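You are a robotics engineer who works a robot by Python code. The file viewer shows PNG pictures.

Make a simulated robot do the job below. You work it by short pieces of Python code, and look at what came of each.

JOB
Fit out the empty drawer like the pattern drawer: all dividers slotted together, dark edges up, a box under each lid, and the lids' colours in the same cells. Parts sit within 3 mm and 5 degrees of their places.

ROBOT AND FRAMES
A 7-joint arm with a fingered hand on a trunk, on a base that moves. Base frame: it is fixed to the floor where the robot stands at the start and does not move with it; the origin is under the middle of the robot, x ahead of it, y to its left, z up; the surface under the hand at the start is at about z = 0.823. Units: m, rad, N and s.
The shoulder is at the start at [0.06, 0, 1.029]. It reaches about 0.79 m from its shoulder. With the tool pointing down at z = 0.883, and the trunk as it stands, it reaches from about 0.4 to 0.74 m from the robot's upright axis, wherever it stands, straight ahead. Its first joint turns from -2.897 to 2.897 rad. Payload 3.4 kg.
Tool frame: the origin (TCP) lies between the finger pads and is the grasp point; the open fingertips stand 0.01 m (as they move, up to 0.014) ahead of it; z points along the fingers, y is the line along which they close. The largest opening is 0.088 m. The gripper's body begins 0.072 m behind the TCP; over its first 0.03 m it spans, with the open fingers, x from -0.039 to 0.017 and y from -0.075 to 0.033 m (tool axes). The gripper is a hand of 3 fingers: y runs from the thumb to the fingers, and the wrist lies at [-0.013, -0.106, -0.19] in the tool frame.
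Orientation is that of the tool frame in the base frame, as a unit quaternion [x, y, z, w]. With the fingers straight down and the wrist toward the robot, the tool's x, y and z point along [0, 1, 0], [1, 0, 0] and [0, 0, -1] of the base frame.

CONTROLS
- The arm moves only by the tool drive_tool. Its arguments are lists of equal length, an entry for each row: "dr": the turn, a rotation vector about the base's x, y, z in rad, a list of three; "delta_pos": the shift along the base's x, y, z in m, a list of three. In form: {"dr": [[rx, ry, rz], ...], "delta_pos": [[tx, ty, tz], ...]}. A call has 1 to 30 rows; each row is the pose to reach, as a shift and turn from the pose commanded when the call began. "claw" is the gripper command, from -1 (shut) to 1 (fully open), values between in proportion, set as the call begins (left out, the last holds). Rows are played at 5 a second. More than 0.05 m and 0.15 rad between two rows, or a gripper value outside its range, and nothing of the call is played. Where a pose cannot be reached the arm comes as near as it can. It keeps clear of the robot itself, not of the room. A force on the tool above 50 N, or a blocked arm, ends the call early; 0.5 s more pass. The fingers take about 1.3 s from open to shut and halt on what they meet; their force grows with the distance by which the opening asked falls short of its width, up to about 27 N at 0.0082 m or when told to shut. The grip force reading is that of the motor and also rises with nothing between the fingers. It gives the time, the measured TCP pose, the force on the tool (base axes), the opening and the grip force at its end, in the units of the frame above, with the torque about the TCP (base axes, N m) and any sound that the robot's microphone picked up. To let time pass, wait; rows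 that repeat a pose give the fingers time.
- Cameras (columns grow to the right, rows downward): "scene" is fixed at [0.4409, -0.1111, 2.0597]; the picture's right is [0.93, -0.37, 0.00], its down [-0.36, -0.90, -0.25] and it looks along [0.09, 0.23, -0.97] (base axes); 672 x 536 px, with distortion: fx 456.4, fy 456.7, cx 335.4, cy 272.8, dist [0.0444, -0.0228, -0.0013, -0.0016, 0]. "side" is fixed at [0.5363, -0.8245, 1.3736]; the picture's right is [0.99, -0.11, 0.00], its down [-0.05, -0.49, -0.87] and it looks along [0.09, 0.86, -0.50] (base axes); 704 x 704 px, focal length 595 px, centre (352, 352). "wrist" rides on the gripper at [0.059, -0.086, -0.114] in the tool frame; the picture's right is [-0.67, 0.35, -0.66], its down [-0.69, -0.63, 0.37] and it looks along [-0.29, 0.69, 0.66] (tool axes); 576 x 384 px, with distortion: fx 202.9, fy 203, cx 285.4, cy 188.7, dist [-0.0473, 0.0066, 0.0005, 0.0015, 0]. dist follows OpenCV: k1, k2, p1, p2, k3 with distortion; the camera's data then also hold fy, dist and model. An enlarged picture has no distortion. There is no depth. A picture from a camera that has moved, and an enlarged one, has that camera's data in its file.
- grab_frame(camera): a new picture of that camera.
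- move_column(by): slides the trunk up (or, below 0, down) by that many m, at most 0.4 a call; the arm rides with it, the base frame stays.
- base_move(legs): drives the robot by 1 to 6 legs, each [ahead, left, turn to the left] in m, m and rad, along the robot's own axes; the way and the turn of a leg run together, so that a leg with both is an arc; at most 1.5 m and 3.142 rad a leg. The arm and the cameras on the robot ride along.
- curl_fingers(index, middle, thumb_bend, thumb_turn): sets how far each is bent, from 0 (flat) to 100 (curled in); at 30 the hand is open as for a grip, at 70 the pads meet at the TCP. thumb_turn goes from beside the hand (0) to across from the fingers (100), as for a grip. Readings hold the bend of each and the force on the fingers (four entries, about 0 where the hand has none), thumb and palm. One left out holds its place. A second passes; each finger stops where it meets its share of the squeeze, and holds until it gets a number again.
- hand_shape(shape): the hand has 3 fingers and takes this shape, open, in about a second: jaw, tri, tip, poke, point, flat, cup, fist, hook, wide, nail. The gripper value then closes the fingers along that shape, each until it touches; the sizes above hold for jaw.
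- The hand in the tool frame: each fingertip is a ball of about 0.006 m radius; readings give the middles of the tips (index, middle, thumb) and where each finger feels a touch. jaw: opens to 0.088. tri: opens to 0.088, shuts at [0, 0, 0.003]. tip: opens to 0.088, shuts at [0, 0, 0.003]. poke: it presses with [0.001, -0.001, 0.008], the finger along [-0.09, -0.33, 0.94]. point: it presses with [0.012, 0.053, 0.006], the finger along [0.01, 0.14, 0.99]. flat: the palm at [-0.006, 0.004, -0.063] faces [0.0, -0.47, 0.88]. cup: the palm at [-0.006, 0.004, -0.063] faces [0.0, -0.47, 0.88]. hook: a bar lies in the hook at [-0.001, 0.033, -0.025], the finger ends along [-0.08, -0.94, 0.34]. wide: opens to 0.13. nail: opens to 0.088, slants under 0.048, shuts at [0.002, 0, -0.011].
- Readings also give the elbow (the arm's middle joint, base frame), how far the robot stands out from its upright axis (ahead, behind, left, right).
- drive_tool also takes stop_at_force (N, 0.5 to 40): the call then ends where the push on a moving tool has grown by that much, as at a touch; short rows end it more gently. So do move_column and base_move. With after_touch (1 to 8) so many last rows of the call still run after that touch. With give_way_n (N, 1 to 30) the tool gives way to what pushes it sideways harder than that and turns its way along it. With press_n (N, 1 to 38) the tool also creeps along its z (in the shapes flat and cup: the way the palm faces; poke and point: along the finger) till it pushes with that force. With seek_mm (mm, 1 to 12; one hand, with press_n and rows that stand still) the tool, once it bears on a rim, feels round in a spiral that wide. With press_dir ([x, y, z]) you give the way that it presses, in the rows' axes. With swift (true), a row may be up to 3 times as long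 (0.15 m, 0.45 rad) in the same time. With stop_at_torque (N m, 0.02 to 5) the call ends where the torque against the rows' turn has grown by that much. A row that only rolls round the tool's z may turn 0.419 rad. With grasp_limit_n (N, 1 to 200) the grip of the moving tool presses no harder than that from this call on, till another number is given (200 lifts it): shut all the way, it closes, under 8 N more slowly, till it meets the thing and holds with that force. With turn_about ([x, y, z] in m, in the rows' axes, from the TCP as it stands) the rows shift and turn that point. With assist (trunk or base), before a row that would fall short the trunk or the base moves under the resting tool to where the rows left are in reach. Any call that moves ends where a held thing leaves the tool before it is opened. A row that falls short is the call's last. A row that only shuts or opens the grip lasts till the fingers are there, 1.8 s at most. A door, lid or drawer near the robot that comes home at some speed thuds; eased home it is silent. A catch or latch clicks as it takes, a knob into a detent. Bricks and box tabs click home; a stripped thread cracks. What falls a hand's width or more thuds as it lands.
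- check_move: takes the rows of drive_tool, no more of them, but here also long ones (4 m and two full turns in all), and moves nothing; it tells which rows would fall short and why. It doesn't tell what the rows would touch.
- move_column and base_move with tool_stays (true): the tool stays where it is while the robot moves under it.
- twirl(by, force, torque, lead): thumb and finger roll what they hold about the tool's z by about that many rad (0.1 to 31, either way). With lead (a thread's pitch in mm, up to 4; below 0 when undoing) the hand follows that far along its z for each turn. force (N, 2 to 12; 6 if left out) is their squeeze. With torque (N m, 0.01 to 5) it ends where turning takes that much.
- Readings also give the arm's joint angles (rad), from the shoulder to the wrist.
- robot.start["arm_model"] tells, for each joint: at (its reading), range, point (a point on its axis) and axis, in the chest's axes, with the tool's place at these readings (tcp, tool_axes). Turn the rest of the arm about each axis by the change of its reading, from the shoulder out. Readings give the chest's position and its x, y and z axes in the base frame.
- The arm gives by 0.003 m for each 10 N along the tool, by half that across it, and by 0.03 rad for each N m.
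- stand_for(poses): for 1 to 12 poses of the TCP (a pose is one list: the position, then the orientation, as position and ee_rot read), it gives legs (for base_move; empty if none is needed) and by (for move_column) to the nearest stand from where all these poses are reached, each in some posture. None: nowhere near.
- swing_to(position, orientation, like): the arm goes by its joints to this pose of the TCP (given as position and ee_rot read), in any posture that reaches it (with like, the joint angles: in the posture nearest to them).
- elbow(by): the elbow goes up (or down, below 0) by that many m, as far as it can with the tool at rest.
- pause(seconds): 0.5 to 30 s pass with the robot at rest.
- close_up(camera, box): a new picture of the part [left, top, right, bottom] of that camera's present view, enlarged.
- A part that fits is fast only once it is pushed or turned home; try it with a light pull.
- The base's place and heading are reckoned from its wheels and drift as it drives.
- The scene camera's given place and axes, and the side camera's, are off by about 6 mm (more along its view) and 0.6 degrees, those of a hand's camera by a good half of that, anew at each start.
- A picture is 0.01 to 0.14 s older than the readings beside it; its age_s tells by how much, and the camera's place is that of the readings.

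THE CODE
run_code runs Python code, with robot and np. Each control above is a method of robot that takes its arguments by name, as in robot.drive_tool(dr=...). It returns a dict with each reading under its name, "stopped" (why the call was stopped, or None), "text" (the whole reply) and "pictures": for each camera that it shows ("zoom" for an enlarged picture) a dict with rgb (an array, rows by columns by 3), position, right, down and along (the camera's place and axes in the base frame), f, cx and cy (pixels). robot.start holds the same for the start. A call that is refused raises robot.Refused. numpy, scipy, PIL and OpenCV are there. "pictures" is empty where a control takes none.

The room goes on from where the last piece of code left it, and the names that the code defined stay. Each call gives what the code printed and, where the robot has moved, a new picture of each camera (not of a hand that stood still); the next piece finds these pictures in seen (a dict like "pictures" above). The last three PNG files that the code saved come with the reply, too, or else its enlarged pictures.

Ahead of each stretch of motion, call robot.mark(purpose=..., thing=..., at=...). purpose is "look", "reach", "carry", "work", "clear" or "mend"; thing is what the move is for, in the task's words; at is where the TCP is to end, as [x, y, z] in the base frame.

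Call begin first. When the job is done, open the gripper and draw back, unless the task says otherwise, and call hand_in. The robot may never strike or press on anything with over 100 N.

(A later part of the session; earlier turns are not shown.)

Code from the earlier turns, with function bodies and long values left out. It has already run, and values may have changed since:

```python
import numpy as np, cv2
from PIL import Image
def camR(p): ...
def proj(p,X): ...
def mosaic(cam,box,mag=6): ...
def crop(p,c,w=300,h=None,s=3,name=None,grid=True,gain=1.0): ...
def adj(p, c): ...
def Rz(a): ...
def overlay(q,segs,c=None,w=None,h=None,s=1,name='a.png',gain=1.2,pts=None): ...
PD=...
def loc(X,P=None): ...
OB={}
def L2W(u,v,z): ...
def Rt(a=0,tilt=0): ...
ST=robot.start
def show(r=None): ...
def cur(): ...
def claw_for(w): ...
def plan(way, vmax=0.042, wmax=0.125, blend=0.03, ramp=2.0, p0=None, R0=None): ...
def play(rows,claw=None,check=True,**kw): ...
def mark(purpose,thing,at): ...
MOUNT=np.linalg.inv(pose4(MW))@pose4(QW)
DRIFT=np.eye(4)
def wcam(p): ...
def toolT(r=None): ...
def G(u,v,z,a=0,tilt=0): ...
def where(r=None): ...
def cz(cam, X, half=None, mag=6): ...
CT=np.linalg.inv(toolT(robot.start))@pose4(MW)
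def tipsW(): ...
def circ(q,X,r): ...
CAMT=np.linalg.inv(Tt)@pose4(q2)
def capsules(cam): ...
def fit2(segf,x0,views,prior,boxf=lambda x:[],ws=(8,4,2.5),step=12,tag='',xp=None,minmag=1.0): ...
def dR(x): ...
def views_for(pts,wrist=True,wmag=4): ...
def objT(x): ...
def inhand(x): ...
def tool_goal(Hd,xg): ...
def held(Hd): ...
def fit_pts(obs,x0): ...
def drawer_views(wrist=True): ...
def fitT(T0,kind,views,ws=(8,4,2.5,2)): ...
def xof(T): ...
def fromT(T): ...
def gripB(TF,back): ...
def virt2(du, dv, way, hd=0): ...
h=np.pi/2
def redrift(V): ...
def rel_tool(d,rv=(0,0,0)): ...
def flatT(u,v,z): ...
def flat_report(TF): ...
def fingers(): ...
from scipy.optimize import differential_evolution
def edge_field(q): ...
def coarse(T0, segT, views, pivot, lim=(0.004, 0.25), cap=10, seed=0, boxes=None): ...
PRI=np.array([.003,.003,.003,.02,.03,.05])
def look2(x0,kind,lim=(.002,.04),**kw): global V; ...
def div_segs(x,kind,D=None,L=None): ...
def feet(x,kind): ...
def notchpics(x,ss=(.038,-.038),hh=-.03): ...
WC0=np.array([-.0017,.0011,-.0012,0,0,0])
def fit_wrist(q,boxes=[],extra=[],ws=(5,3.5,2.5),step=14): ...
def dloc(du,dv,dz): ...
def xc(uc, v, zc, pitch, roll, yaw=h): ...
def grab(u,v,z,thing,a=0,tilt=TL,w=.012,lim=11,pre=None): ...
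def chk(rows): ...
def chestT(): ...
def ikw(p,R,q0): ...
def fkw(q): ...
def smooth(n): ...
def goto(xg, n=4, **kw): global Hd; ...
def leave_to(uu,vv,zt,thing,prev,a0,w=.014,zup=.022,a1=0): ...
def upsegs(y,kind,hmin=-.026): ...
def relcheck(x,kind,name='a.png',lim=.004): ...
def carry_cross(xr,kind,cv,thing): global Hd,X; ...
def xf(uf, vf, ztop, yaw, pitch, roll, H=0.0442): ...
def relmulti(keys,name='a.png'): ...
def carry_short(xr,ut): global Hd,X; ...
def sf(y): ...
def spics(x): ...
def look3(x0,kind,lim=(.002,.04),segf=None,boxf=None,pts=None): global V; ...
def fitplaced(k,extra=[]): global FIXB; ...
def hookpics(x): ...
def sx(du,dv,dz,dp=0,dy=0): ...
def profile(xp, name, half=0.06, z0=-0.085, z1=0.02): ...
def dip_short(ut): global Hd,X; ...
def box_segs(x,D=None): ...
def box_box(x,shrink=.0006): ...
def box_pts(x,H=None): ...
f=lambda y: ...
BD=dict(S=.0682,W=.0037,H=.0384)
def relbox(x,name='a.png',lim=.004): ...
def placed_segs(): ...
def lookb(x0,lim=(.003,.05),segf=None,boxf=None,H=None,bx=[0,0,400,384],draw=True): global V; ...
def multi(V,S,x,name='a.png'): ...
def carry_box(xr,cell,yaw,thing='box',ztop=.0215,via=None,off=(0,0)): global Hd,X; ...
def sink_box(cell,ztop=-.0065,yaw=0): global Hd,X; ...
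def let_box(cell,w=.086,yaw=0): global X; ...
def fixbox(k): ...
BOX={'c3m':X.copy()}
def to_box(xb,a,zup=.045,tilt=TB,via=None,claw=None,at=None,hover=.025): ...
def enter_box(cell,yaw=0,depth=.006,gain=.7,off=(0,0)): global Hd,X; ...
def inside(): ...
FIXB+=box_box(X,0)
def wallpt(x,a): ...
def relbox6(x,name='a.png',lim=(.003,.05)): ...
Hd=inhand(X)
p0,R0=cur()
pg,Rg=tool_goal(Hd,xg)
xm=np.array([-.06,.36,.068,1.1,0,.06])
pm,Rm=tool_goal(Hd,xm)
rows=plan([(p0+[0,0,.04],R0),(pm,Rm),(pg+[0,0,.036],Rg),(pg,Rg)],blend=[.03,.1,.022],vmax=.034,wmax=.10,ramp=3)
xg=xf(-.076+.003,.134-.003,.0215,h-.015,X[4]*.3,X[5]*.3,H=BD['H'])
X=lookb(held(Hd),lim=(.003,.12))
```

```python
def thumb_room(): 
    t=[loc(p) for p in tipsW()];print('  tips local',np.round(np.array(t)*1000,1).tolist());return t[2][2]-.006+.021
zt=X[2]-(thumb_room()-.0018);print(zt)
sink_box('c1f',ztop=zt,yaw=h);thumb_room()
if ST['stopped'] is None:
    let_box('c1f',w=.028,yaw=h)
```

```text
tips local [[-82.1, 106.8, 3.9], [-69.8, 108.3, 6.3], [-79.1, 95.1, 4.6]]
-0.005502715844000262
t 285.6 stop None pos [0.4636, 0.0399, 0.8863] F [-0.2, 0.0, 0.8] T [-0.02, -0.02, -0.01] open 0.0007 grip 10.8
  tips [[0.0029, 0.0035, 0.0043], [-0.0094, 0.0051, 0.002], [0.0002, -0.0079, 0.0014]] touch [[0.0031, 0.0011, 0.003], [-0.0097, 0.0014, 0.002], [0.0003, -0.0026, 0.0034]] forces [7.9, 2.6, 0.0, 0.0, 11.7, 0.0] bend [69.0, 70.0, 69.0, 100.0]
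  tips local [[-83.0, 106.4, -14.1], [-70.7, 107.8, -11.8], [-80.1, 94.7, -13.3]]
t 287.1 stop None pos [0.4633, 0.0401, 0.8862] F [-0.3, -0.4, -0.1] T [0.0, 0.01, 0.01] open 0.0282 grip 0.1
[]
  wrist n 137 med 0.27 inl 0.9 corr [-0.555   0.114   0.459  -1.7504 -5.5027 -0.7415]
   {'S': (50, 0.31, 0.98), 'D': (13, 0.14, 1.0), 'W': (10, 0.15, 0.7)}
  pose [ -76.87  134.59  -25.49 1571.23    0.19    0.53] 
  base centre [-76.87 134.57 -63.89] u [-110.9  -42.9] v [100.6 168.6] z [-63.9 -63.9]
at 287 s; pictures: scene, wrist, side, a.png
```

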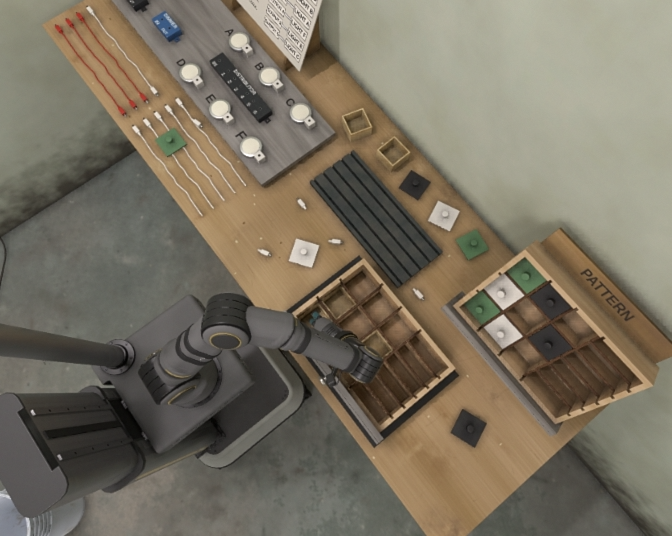

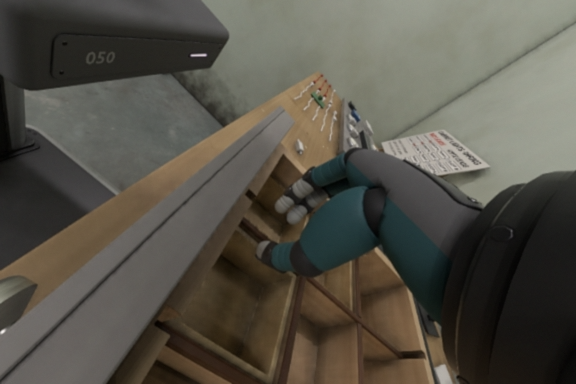

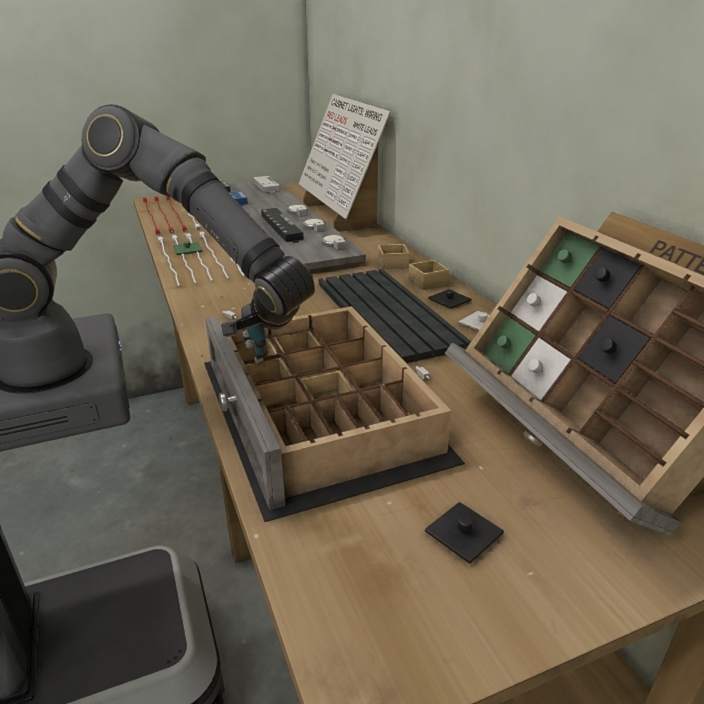

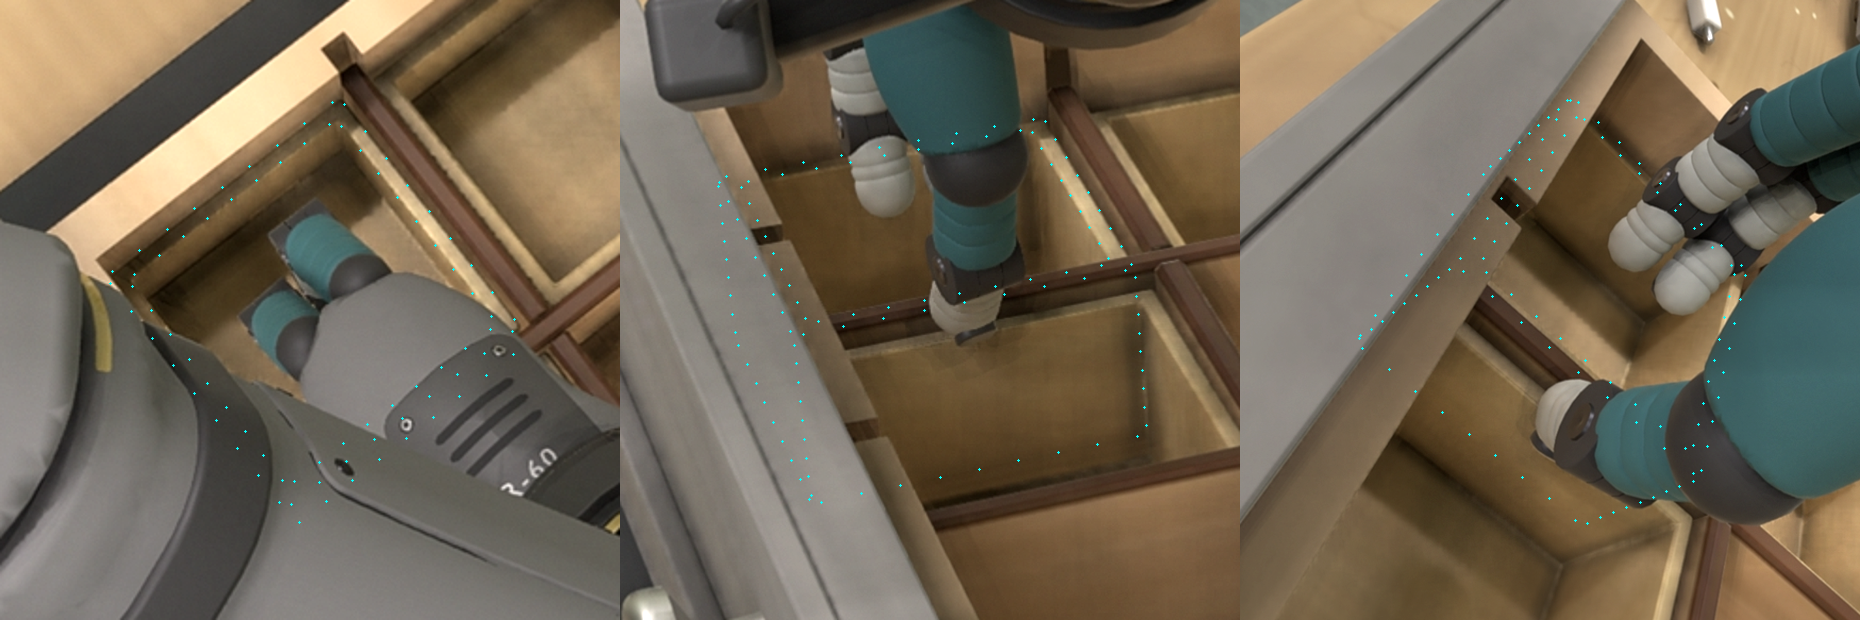

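```python
BOX['c1f']=X; FIXB+=box_box(X,0)
print({k:np.round(v,4).tolist() for k,v in OB.items()})
ims=[]
for k in('k2','w2'):
    row=[]
    for cam in('side','scene'):
        P=L2W(*OB[k][:3]);q=cz(cam,P);c=proj(q,P)[0];w=int(.11*q['f']/np.linalg.norm(P-q['position']))
        im,_=crop(q,c,w=w,h=w,s=700/w+1e-6,gain=1.8 if k=='k2' else 1);row.append(im[:700,:700])
    ims.append(np.concatenate(row,1))
Image.fromarray(np.concatenate(ims,0)).save('a.png')
```

```text
{'b1': [0.3768, 0.5234, -0.0367, -0.2734, 0.0681], 'b2': [0.3966, 0.3838, -0.0369, 0.0375, 0.0683], 'b3': [-0.0734, 0.6124, -0.0375, 0.4079, 0.068], 'b4': [-0.0078, 0.4717, -0.037, -0.51, 0.0681], 'b5': [-0.1072, 0.2694, -0.0375, -0.0544, 0.0682], 'b6': [-0.0536, -0.2932, -0.0376, 0.2457, 0.0684], 'k1': [0.3942, 0.2743, -0.0689, 0.292, 0.0681], 'w1': [0.3973, 0.1499, -0.069, 0.4075, 0.0683], 'g1': [0.403, 0.0363, -0.069, -0.1865, 0.0681], 'w2': [0.0158, 0.3086, -0.069, 0.6054, 0.0683], 'g2': [-0.0873, 0.8237, -0.0686, -0.0135, 0.0681], 'k2': [0.0653, -0.3196, -0.0694, 0.3663, 0.0673]}
at 287 s; pictures: a.png
```

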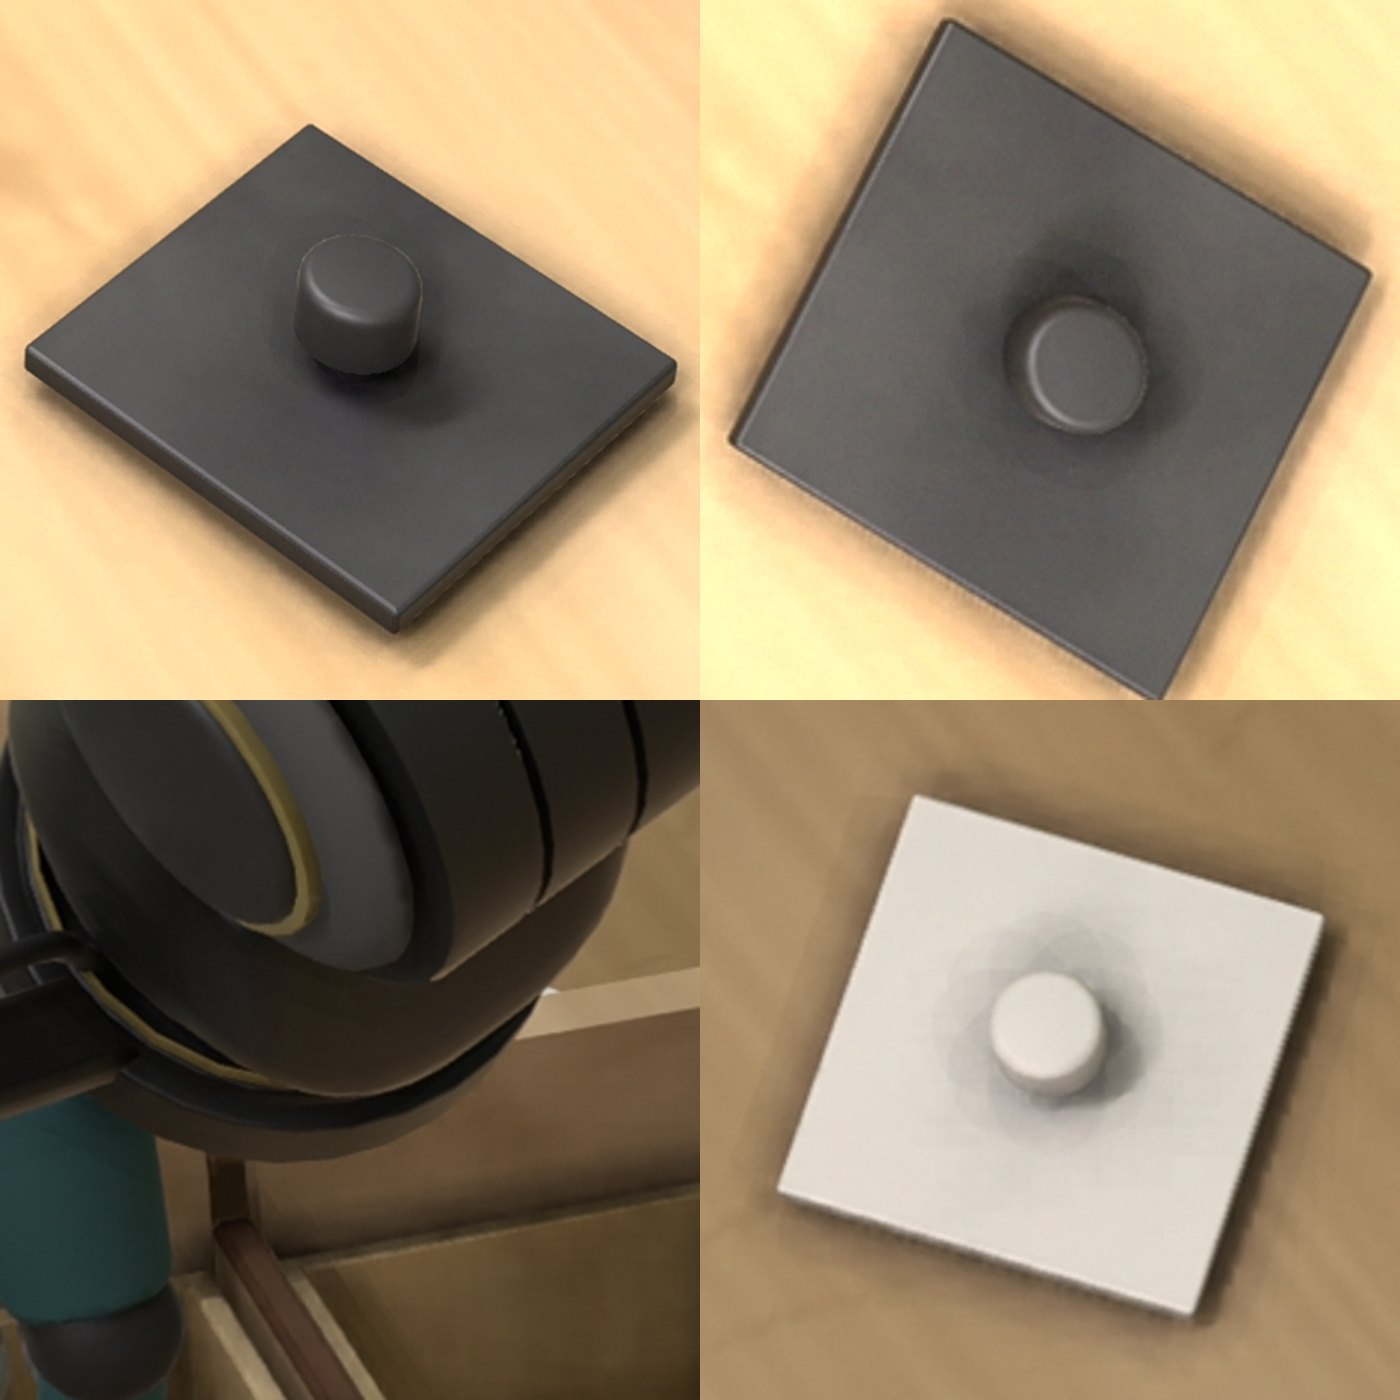

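```python
LD=dict(S=.0682,T=.0034,r=.009,Ht=.0170,Hb=.006,P=.003)
def lid_segs(x,D=None):
    D=D or LD;a=D['S']/2;R=Rz(PD['yaw'])@dR(x);o=L2W(*x[:3]);S=[];e=.002
    for k in range(4):
        Q=R@Rz(k*np.pi/2);F=lambda p,Q=Q:o+Q@np.array(p,float)
        def add(A,B,cond,name,Q=Q,F=F):
            m=(np.array(A)+B)/2;S.append((F(A),F(B),lambda C:cond((Q.T@(C-o)-m)/np.linalg.norm(Q.T@(C-o)-m)),name))
        add((a-.0002,-a+e,-.0002),(a-.0002,a-e,-.0002),lambda d:d[0]<.03,'far')
        add((a-.0003,-a+e,-.0003),(a-.0003,a-e,-.0003),lambda d:d[0]>.3,'top')
        add((a-.0002,-a+e,-D['T']+.0002),(a-.0002,a-e,-D['T']+.0002),lambda d:d[0]>=.03,'bot')
    return S
def knob_segs(x,D=None,n=24):
    D=D or LD;R=Rz(PD['yaw'])@dR(x);o=L2W(*x[:3]);S=[]
    for hh,r in((D['Ht']-.001,D['r']-.0003),(D['Hb']+.0005,D['r']-.0002)):
        P=[o+R@[r*np.cos(t),r*np.sin(t),hh] for t in np.linspace(0,2*np.pi,n+1)];S+=[(P[i],P[i+1],None) for i in range(n)]
    return S
def lid_box(x,shrink=.0006):
    R=dR(x);c=np.array(x[:3]);a=LD['S']/2
    return [(c+R@[0,0,-LD['T']/2],R,np.array([a,a,LD['T']/2])-min(shrink,.0014)),(c+R@[0,0,LD['Ht']/2],R,np.array([.0085,.0085,LD['Ht']/2])+max(0,-shrink))]
def fixlid(k,draw=None):
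    x=np.r_[OB[k][:4],0,0];Vv=views_for(box_pts(x,.003),wrist=False);full=lambda y:np.r_[y[:4],0,0]
    y=full(fit2(lambda y:lid_segs(full(y)),x[:4],Vv,np.array([.003,.003,.001,.03]),boxf=lambda y:lid_box(full(y),.0012),ws=(5,3,2),step=8));print(k,np.round(y*1000,1),np.round((y-x)*1000,1))
    if draw: lmulti(Vv,y,draw)
    return y
def lmulti(V,x,name='a.png',S=None):
    ims=[]
    for k,q in V.items():
        uv=proj(q,box_pts(x,.003));c=(uv.min(0)+uv.max(0))/2;w=int((uv.max(0)-uv.min(0)).max()*1.25);s=640/w
        im,(x0,y0)=crop(q,c,w=w,h=w,s=s+1e-6,gain=1.25);im=np.ascontiguousarray(im[:640,:640])
        for sg in lid_segs(x)+knob_segs(x):
            if sg[2] is None or sg[2](q['position']):
                a,b=(proj(q,[sg[0],sg[1]])-[x0,y0]+.5)*s-.5
                for t in (np.linspace(0,1,9) if sg[2] else [0]): cv2.circle(im,tuple(np.round(a+(b-a)*t).astype(int)),1,(255,0,255),-1)
        ims.append(im)
    Image.fromarray(np.concatenate(ims,1)).save(name)
LX={}
LX['k2']=fixlid('k2','a.png');LX['g2']=fixlid('g2','b.png');LX['k1']=fixlid('k1','c.png')
```

```text
{'S': (38, 0.08, 0.95), 'D': (167, 0.25, 1.0)}
k2 [  64.5 -320.5  -68.4  365.7    0.     0. ] [-0.8 -1.   0.9 -0.6  0.   0. ]
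   {'S': (61, 0.17, 0.97), 'D': (16, 0.65, 0.81)}
g2 [-87.2 823.4 -68.3 -11.7   0.    0. ] [ 0.1 -0.4  0.3  1.8  0.   0. ]
   {'S': (73, 0.61, 0.96), 'D': (62, 0.21, 0.94)}
k1 [393.9 274.4 -68.8 295.4   0.    0. ] [-0.2  0.2  0.1  3.4  0.   0. ]
at 287 s; pictures: a.png, b.png, c.png
```

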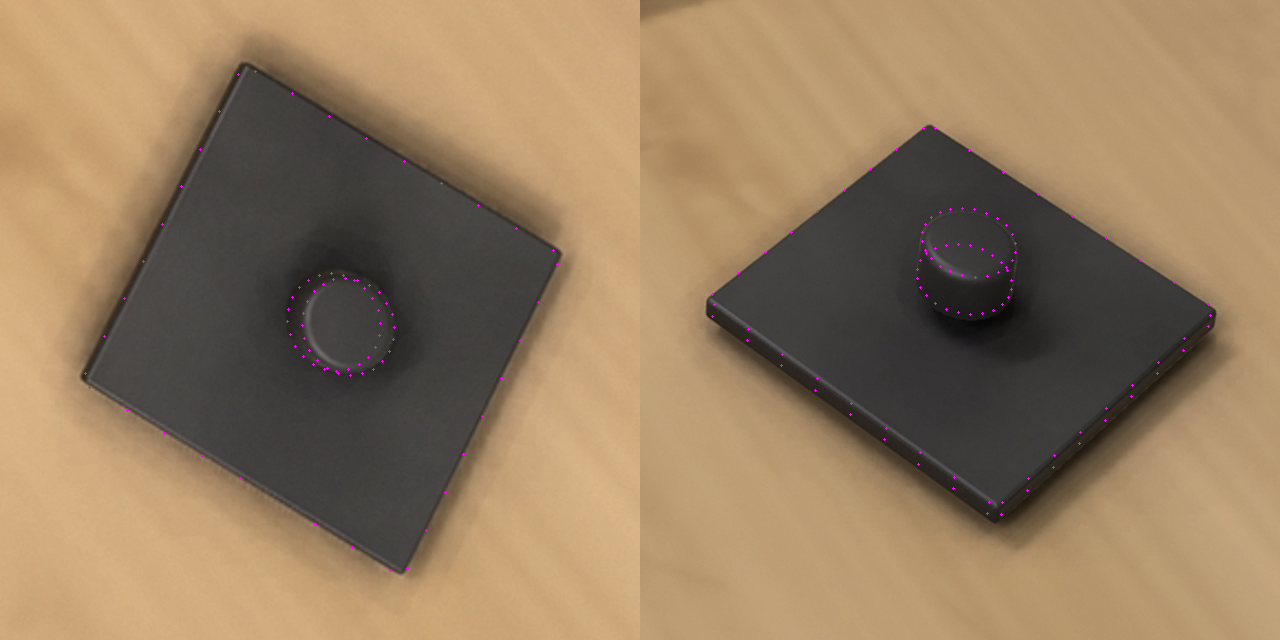

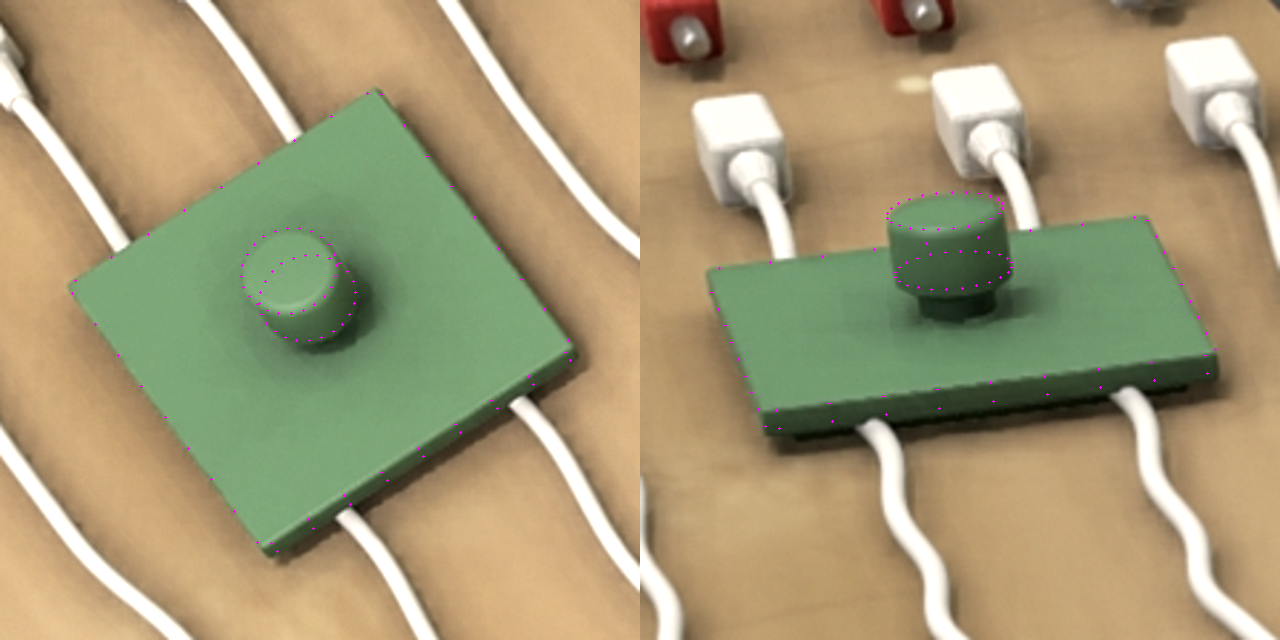

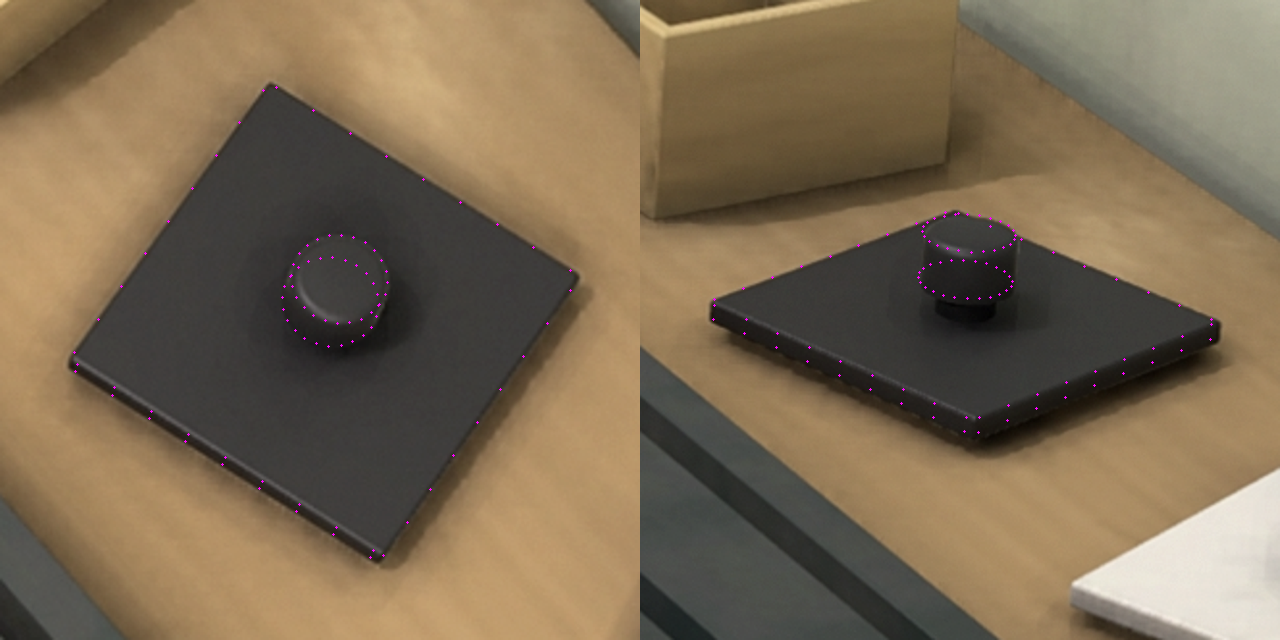

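```python
LD.update(T=.004,Hb=.005)
TK=.03
def knobpt(x,a,tilt=TK,hh=.011):
    # TCP so that the knob axis, hh above the plate, lies between the three tips
    Rl=Rz(-PD['yaw'])@Rt(a,tilt).as_matrix();return np.array(x[:3])+[0,0,hh]-Rl@[-.001,-.0003,.003]
def to_lid(x,a,thing,zup=.04,tilt=TK,via=None,claw=None,hover=.022,mk=True,up=True):
    u,v,z=where()[0];p0,R0=cur();t=knobpt(x,a,tilt)
    if mk: mark('reach',thing,G(*t)[0])
    way=([(p0+[0,0,zup-z],R0)] if up else [])+(via or [])+[G(t[0],t[1],zup,a,tilt),G(t[0],t[1],t[2]+hover,a,tilt)]
    rows=plan(way,blend=.03,vmax=.04,wmax=.135,ramp=2.5);print(len(rows))
    r=play(rows,claw=claw);show();print(where(),ST['joint angles'])
def rellid(x,name='a.png',lim=(.004,.004),six=False):
    q=wcam(mosaic('wrist',[120,110,400,384],mag=3.5));q=adj(q,WC0)
    T1=coarse(objT(x),lambda T:lid_segs(xof(T)),{'W':q},L2W(*x[:3])+[0,0,.011],lim=lim,cap=6,boxes=lid_box(x,.0014))
    if six: y=fit2(lid_segs,xof(T1),{'W':q},PRI,boxf=lambda y:lid_box(y,.0012),ws=(4,2.5,2),step=8)
    else:
        full=lambda y:np.r_[y[:4],x[4:]]
        y=full(fit2(lambda y:lid_segs(full(y)),xof(T1)[:4],{'W':q},np.array([.003,.003,.001,.05]),boxf=lambda y:lid_box(full(y),.0012),ws=(4,2.5,2),xp=x[:4],step=8))
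    lmulti({'W':q},y,name)
    print('  pose',np.round(y*1000,1),' seen - known mm',np.round((y-x)*1000,2));return y
xl=np.r_[OB['w2'][:4],0,0];xl[2]=-.0687
a=np.radians(80)
to_lid(xl,a,'white lid',zup=.036,claw=claw_for(.04))
xr=rellid(xl)
```

```text
11
t 289.8 stop None pos [0.4984, 0.2666, 0.8646] F [0.5, -1.1, 0.2] T [-0.01, 0.01, -0.04] open 0.0393 grip 0.0
(array([ 0.0168,  0.3102, -0.0322]), array([ 0.0226, -0.0265,  1.3976])) [-0.447, 0.62, -0.593, 1.766, 1.178, 1.147, -2.145]
   {'W': (119, 0.07, 1.0)}
  pose [ 14.9 308.7 -67.3 604.8   0.    0. ]  seen - known mm [-0.85  0.13  1.38 -0.6   0.    0.  ]
at 290 s; pictures: scene, wrist, side, a.png
```

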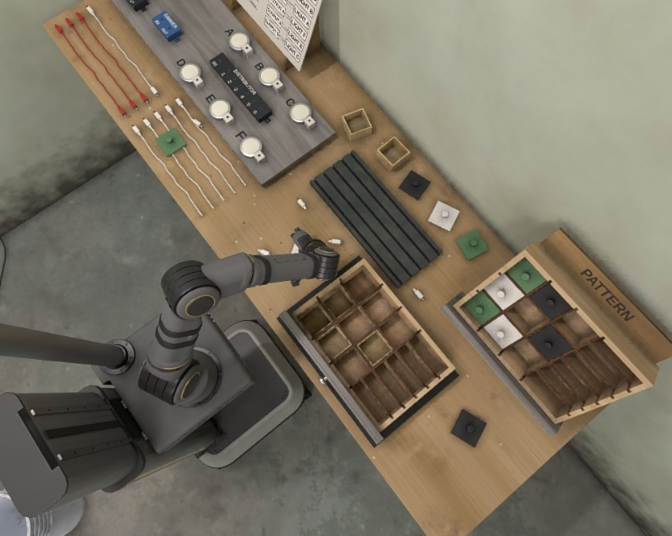

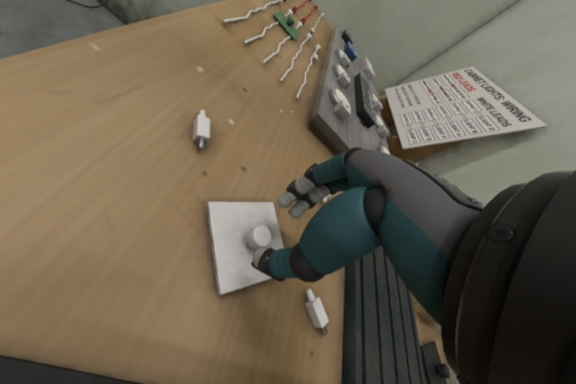

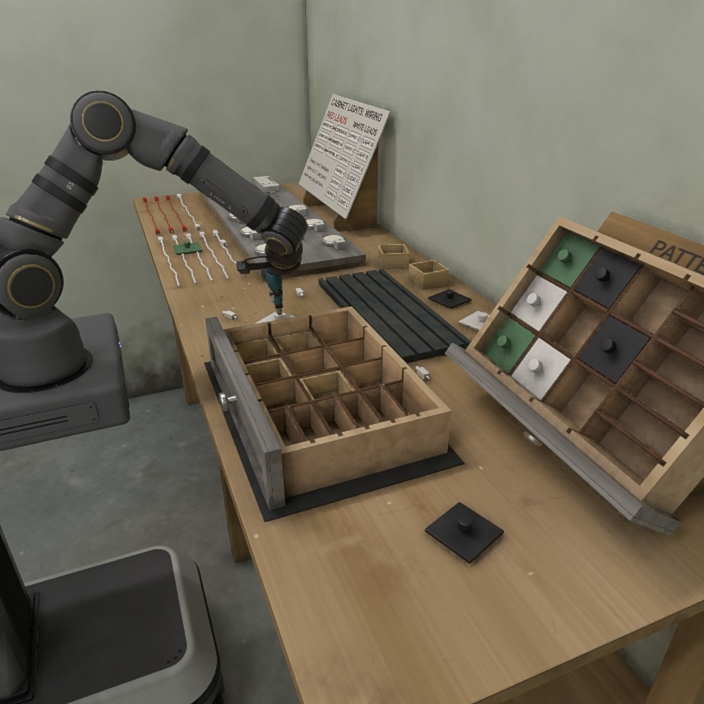

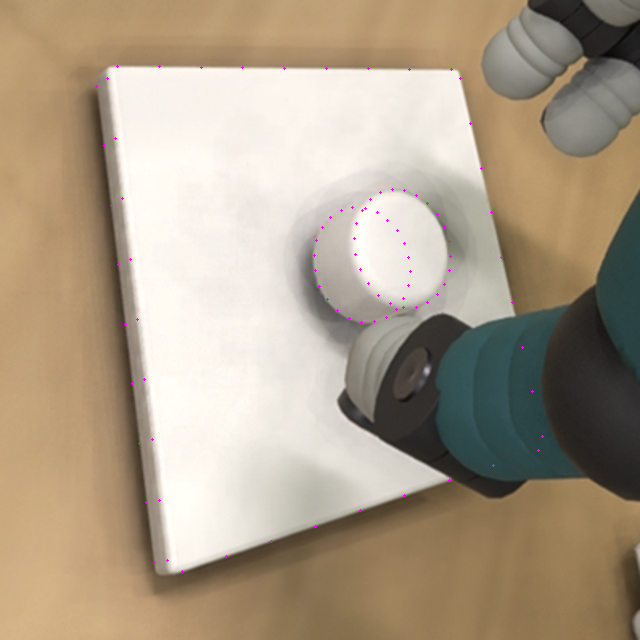

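```python
t=knobpt(np.r_[xr[:2],-.068],a)
grab(*t,'white lid',a=a,tilt=TK,w=.030,lim=9)
xr2=rellid(xr,lim=(.003,.12),six=True)
```

```text
t 291.0 stop None pos [0.4946, 0.2642, 0.8436] F [-0.3, 0.1, 0.0] T [0.01, 0.02, -0.03] open 0.0277 grip 0.0
(array([ 0.0125,  0.309 , -0.0532]), array([ 0.0213, -0.0248,  1.3976]))
t 293.0 stop stopped in row 3: the held thing left the tool; the commanded pose is now the measured one pos [0.4946, 0.2643, 0.8436] F [-0.9, 0.7, -0.4] T [0.01, 0.0, 0.03] open 0.0 grip 2.7
  tips [[0.0049, 0.0029, 0.0024], [-0.0093, 0.0059, 0.0036], [-0.0003, -0.0071, 0.0033]] touch None forces [0.0, 0.1, 0.0, 0.0, 0.0, 0.1] bend [70.0, 69.0, 70.0, 100.0]
   {'W': (69, 0.04, 1.0)}
  pose [ 17.6 304.6 -67.4 723.4 -83.7 -18.3]  seen - known mm [  2.66  -4.11  -0.1  118.64 -83.68 -18.34]
at 293 s; pictures: scene, wrist, side, a.png
```

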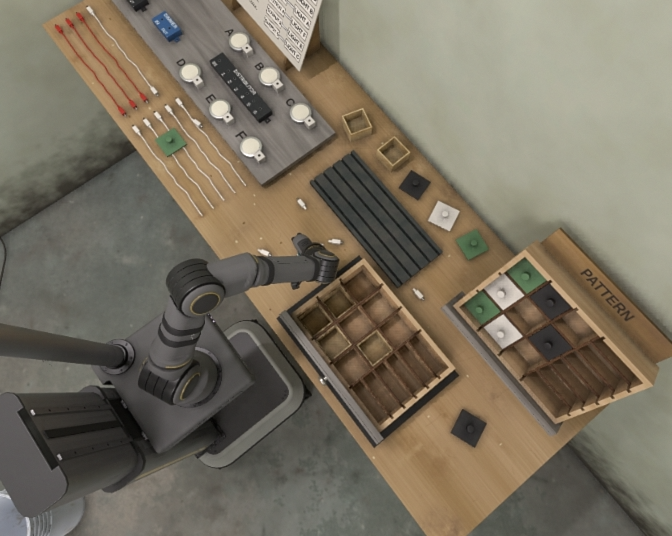

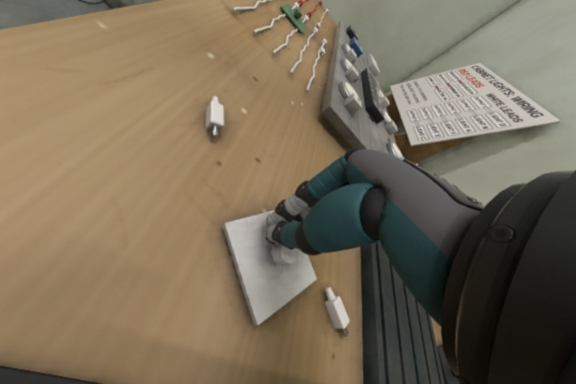

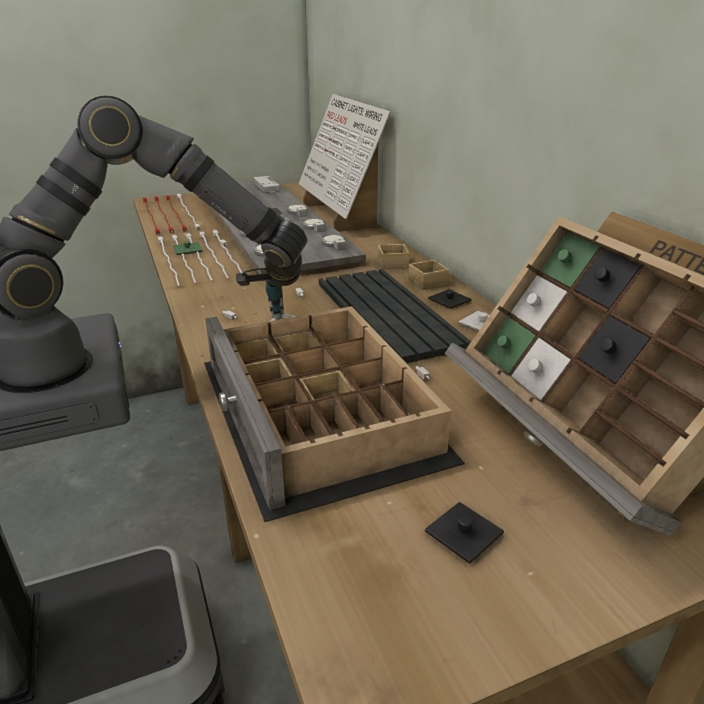

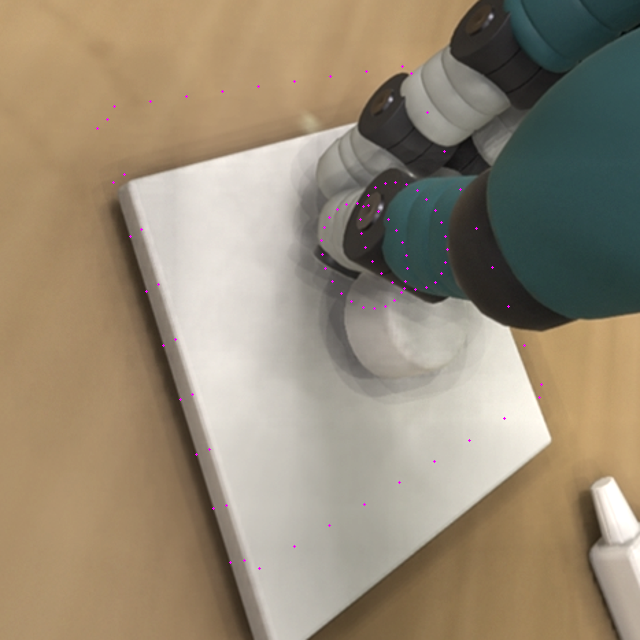

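```python
q=adj(wcam(mosaic('wrist',[120,110,400,384],mag=3.5)),WC0)
def findlid(q,x,span=.03,yaws=.6):
    qq={'W':q};best=[]
    x0=x.copy()
    # flat search in u,v,yaw by corners picked from edges
    D=edge_field(q);Rc=camR(q);caps=capsules('W')
    def cost(y):
        xx=np.r_[x[0]+y[0],x[1]+y[1],x[2],x[3]+y[2],0,0];c=0;n=0
        for s in lid_segs(xx):
            if s[3]=='top' or not s[2](q['position']): continue
            P=s[0]+np.outer(np.linspace(0,1,12),s[1]-s[0]);a=proj(q,P);d=a[-1]-a[0]
            bi=int(np.round(np.mod(np.arctan2(d[1],d[0])+np.pi/2,np.pi)/(np.pi/12)))%12
            xi=np.clip(np.round(a[:,0]).astype(int),0,D.shape[2]-1);yi=np.clip(np.round(a[:,1]).astype(int),0,D.shape[1]-1)
            c+=np.sqrt(np.minimum(D[bi,yi,xi],12)+.5).sum();n+=12
        return c/n
    s=differential_evolution(cost,[(-span,span),(-span,span),(-yaws,yaws)],seed=1,popsize=20,maxiter=50,tol=1e-3,polish=False)
    return np.r_[x[0]+s.x[0],x[1]+s.x[1],x[2],x[3]+s.x[2],0,0]
x1=findlid(q,np.r_[xr[:2],-.0678,xr[3],0,0]);print(np.round(x1*1000,1))
xr=rellid(x1)
Tt=DRIFT@toolT();print('knob in tool',np.round((np.linalg.inv(Tt)@np.r_[L2W(xr[0],xr[1],xr[2]+.011),1])[:3]*1000,1))
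print(ST['text'])
```

```text
[ 25.  296.9 -67.8 771.6   0.    0. ]
   {'W': (124, 0.09, 1.0)}
  pose [ 25.2 297.  -68.2 772.5   0.    0. ]  seen - known mm [ 0.24  0.11 -0.42  0.86  0.    0.  ]
knob in tool [-14.6  -9.8   3.7]
time_s: 293.0
position: [0.4946, 0.2643, 0.8436]
ee_rot: [-0.055, 0.998, 0.015, -0.001]
contact_force: [-0.9, 0.7, -0.4]
mean force: [-0.02, -0.07, 0.24]
wrist_torque: [0.01, 0.0, 0.03]
opening: 0.0
grasp_force: 2.7
shape: jaw
bend: [70.0, 69.0, 70.0, 100.0]
finger forces: [0.0, 0.1, 0.0, 0.0, 0.0, 0.1]
fingertips: [[0.0049, 0.0029, 0.0024], [-0.0093, 0.0059, 0.0036], [-0.0003, -0.0071, 0.0033]]
joint angles: [-0.426, 0.658, -0.565, 1.784, 1.215, 1.119, -2.199]
elbow: [0.2696, 0.1565, 1.2168]
joints allow a turn about the tool's z of: [6.283, -2.269]
trunk travel left (down, up): [-0.501, 0.089]
robot x, y, heading: [0.0585, 0.0343, 0.282]
stands out: [0.531, 0.262, 0.273, 0.277]
chest position: [0.0614, 0.0358, 1.0278]
chest axes: [[0.96, 0.2798, 0.0001], [-0.2798, 0.96, -0.0007], [-0.0003, 0.0006, 1.0]]
stopped in row 3: the held thing left the tool; the commanded pose is now the measured one
at 293 s; pictures: a.png
```

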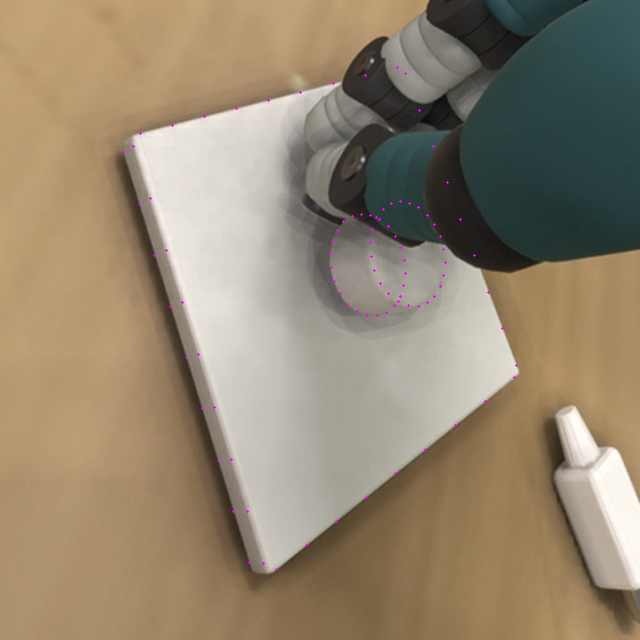

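```python
KX=.0007
def knobpt(x,a,tilt=TK,hh=.011):
    Rl=Rz(-PD['yaw'])@Rt(a,tilt).as_matrix();return np.array(x[:3])+[0,0,hh]-Rl@[KX,-.0005,.003]
def knob_in_tool(x):
    k=(np.linalg.inv(DRIFT@toolT())@np.r_[L2W(*(np.array(x[:3])+dR(x)@[0,0,.011])),1])[:3];print('  knob in tool',np.round(k*1000,1));return k
t=knobpt(xr,a);pg,Rg=G(*t,a,TK);p0,R0=cur();Rm=R0.as_matrix()
mark('mend','white lid',pg)
d=Rm.T@(pg-p0);print(d)
pts=[[.002,0,0],[.003,-.002,0],[.002,-.006,0],[-.001,d[1],d[2]*.5],[-.006,d[1],d[2]],[-.011,d[1],d[2]],[d[0]+.001,d[1],d[2]],d]
r=play([np.r_[Rm@np.array(p),0,0,0] for p in pts],claw=claw_for(.032));show();fingers()
xr=rellid(xr);knob_in_tool(xr)
```

```text
[-0.0153 -0.0093  0.0007]
t 295.2 stop None pos [0.5109, 0.2566, 0.8419] F [0.3, 1.0, 1.0] T [-0.04, 0.0, 0.02] open 0.0294 grip 0.0
  tips [[0.0043, 0.021, 0.0028], [-0.0109, 0.0218, 0.0031], [0.0003, -0.0223, 0.0034]] touch None forces [0.1, 0.0, 0.0, 0.0, 0.1, 0.1] bend [56.0, 55.0, 57.0, 100.0]
   {'W': (117, 0.06, 1.0)}
  pose [ 25.4 296.  -68.8 777.4   0.    0. ]  seen - known mm [ 0.18 -1.01 -0.59  4.91  0.    0.  ]
  knob in tool [ 0.4 -1.3  2.8]
at 295 s; pictures: scene, wrist, side, a.png
```

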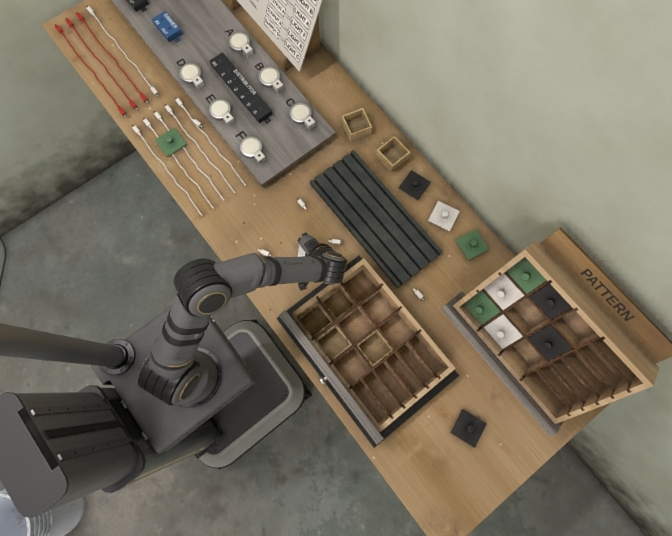

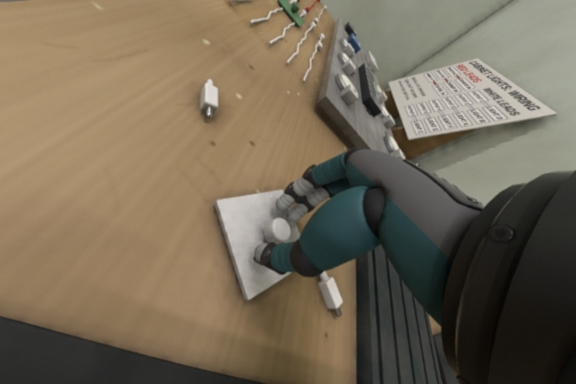

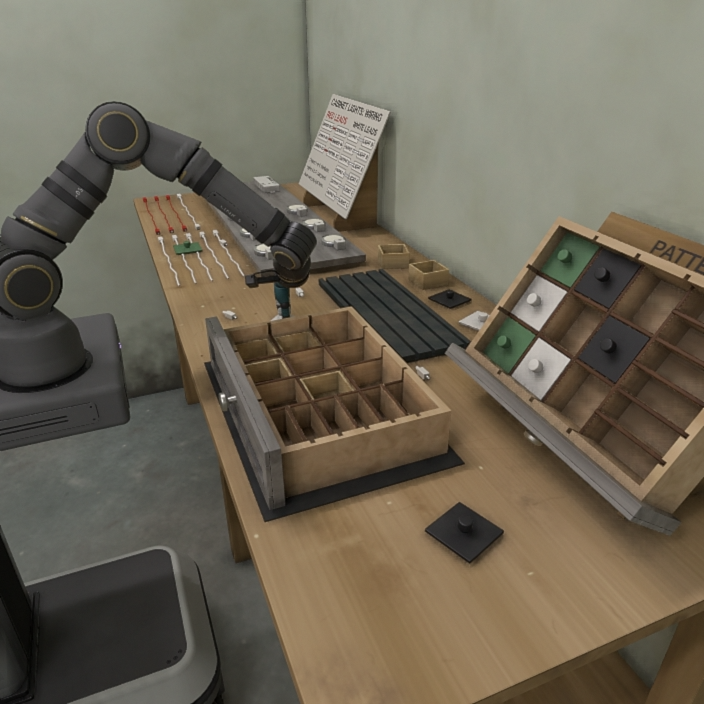

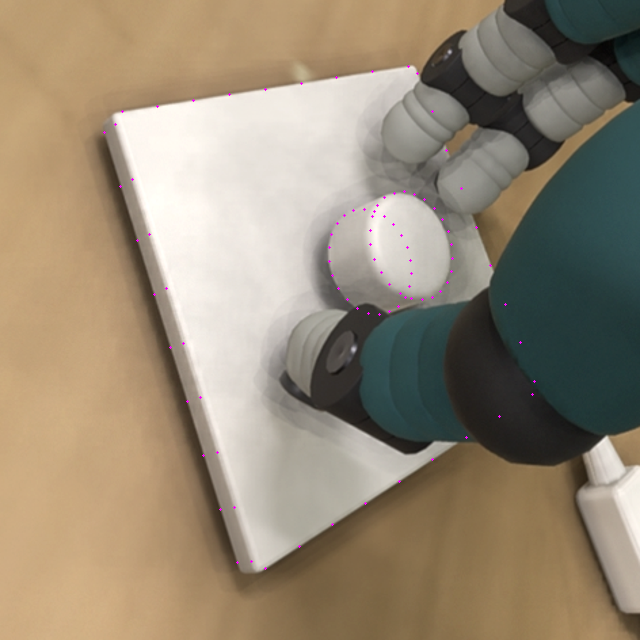

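```python
tc=(DRIFT@toolT())[:3,3]
q=adj(cz('wrist',tc,mag=4),WC0)
overlay(q,[s for P in tipsW() for s in circ(q,P,.006)]+[(s[0],s[1]) for s in knob_segs(xr)],s=2.2,name='a.png',gain=1.1)
print(WC0)
```

```text
[-0.0017  0.0011 -0.0012  0.      0.      0.    ]
at 295 s; pictures: a.png
```

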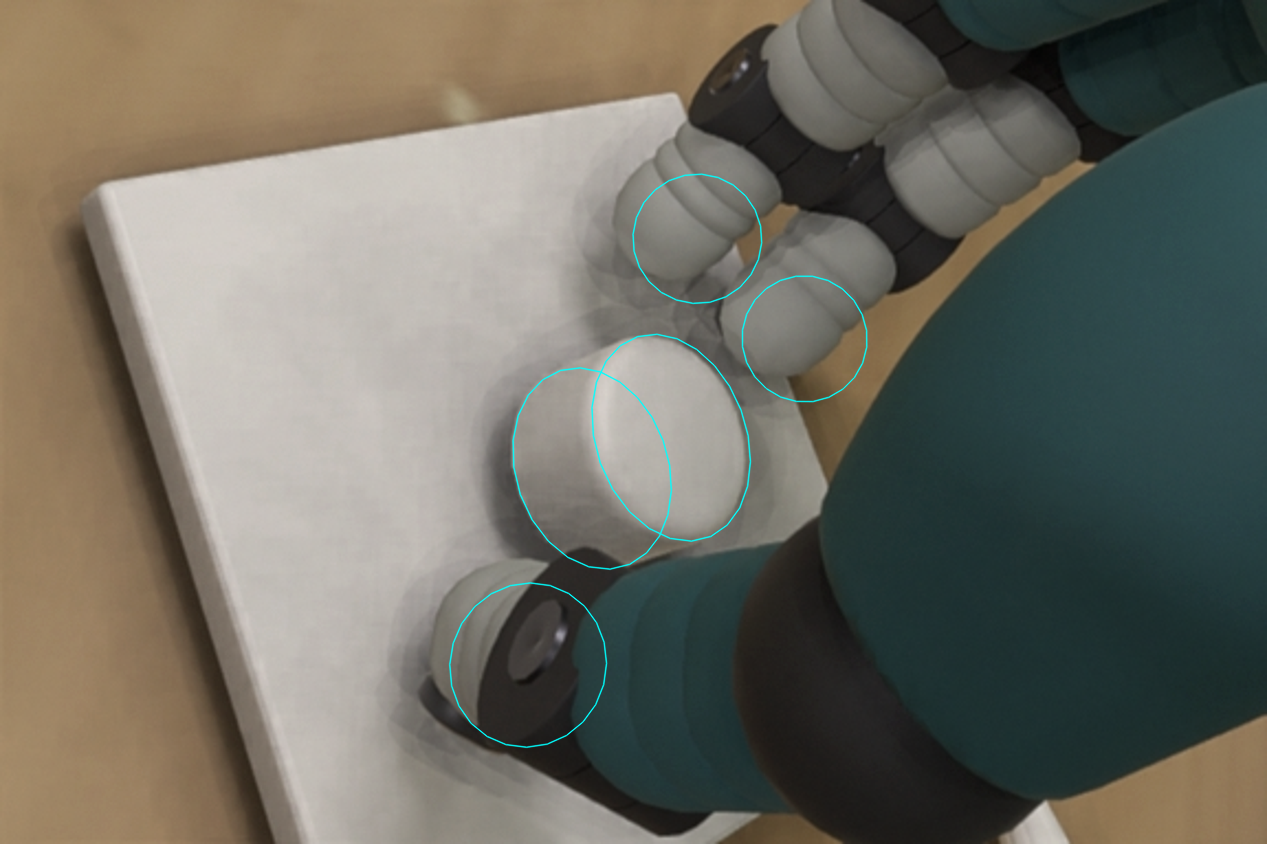

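```python
print(np.round(MOUNT,4),np.round(CT,4),np.round(CAMT,4),np.round(DRIFT,4))
q0=cz('wrist',tc,mag=4)
overlay(q0,[s for P in tipsW() for s in circ(q0,P,.006)]+[(s[0],s[1]) for s in knob_segs(xr)],s=2.2,name='a.png',gain=1.1)
qs=cz('side',tc,mag=6);c=proj(qs,tc)[0]
overlay(qs,[s for P in tipsW() for s in circ(qs,P,.006)]+[(s[0],s[1]) for s in knob_segs(xr)],c=c,w=300,h=300,s=3,name='b.png',gain=1.3)
```

```text
[[ 1.      0.0016 -0.0029 -0.0001]
 [-0.0016  1.      0.0022  0.0002]
 [ 0.0029 -0.0022  1.      0.0023]
 [ 0.      0.      0.      1.    ]] [[-0.6699 -0.6853 -0.2856  0.0596]
 [ 0.347  -0.6291  0.6955 -0.0857]
 [-0.6564  0.3668  0.6593 -0.1146]
 [ 0.      0.      0.      1.    ]] [[-0.6703 -0.6855 -0.2843  0.0581]
 [ 0.3509 -0.6303  0.6925 -0.0839]
 [-0.6539  0.3645  0.663  -0.1115]
 [ 0.      0.      0.      1.    ]] [[ 1.     -0.0012  0.      0.0002]
 [ 0.0012  1.      0.      0.0006]
 [ 0.      0.      1.      0.0035]
 [ 0.      0.      0.      1.    ]]
at 295 s; pictures: a.png, b.png
```

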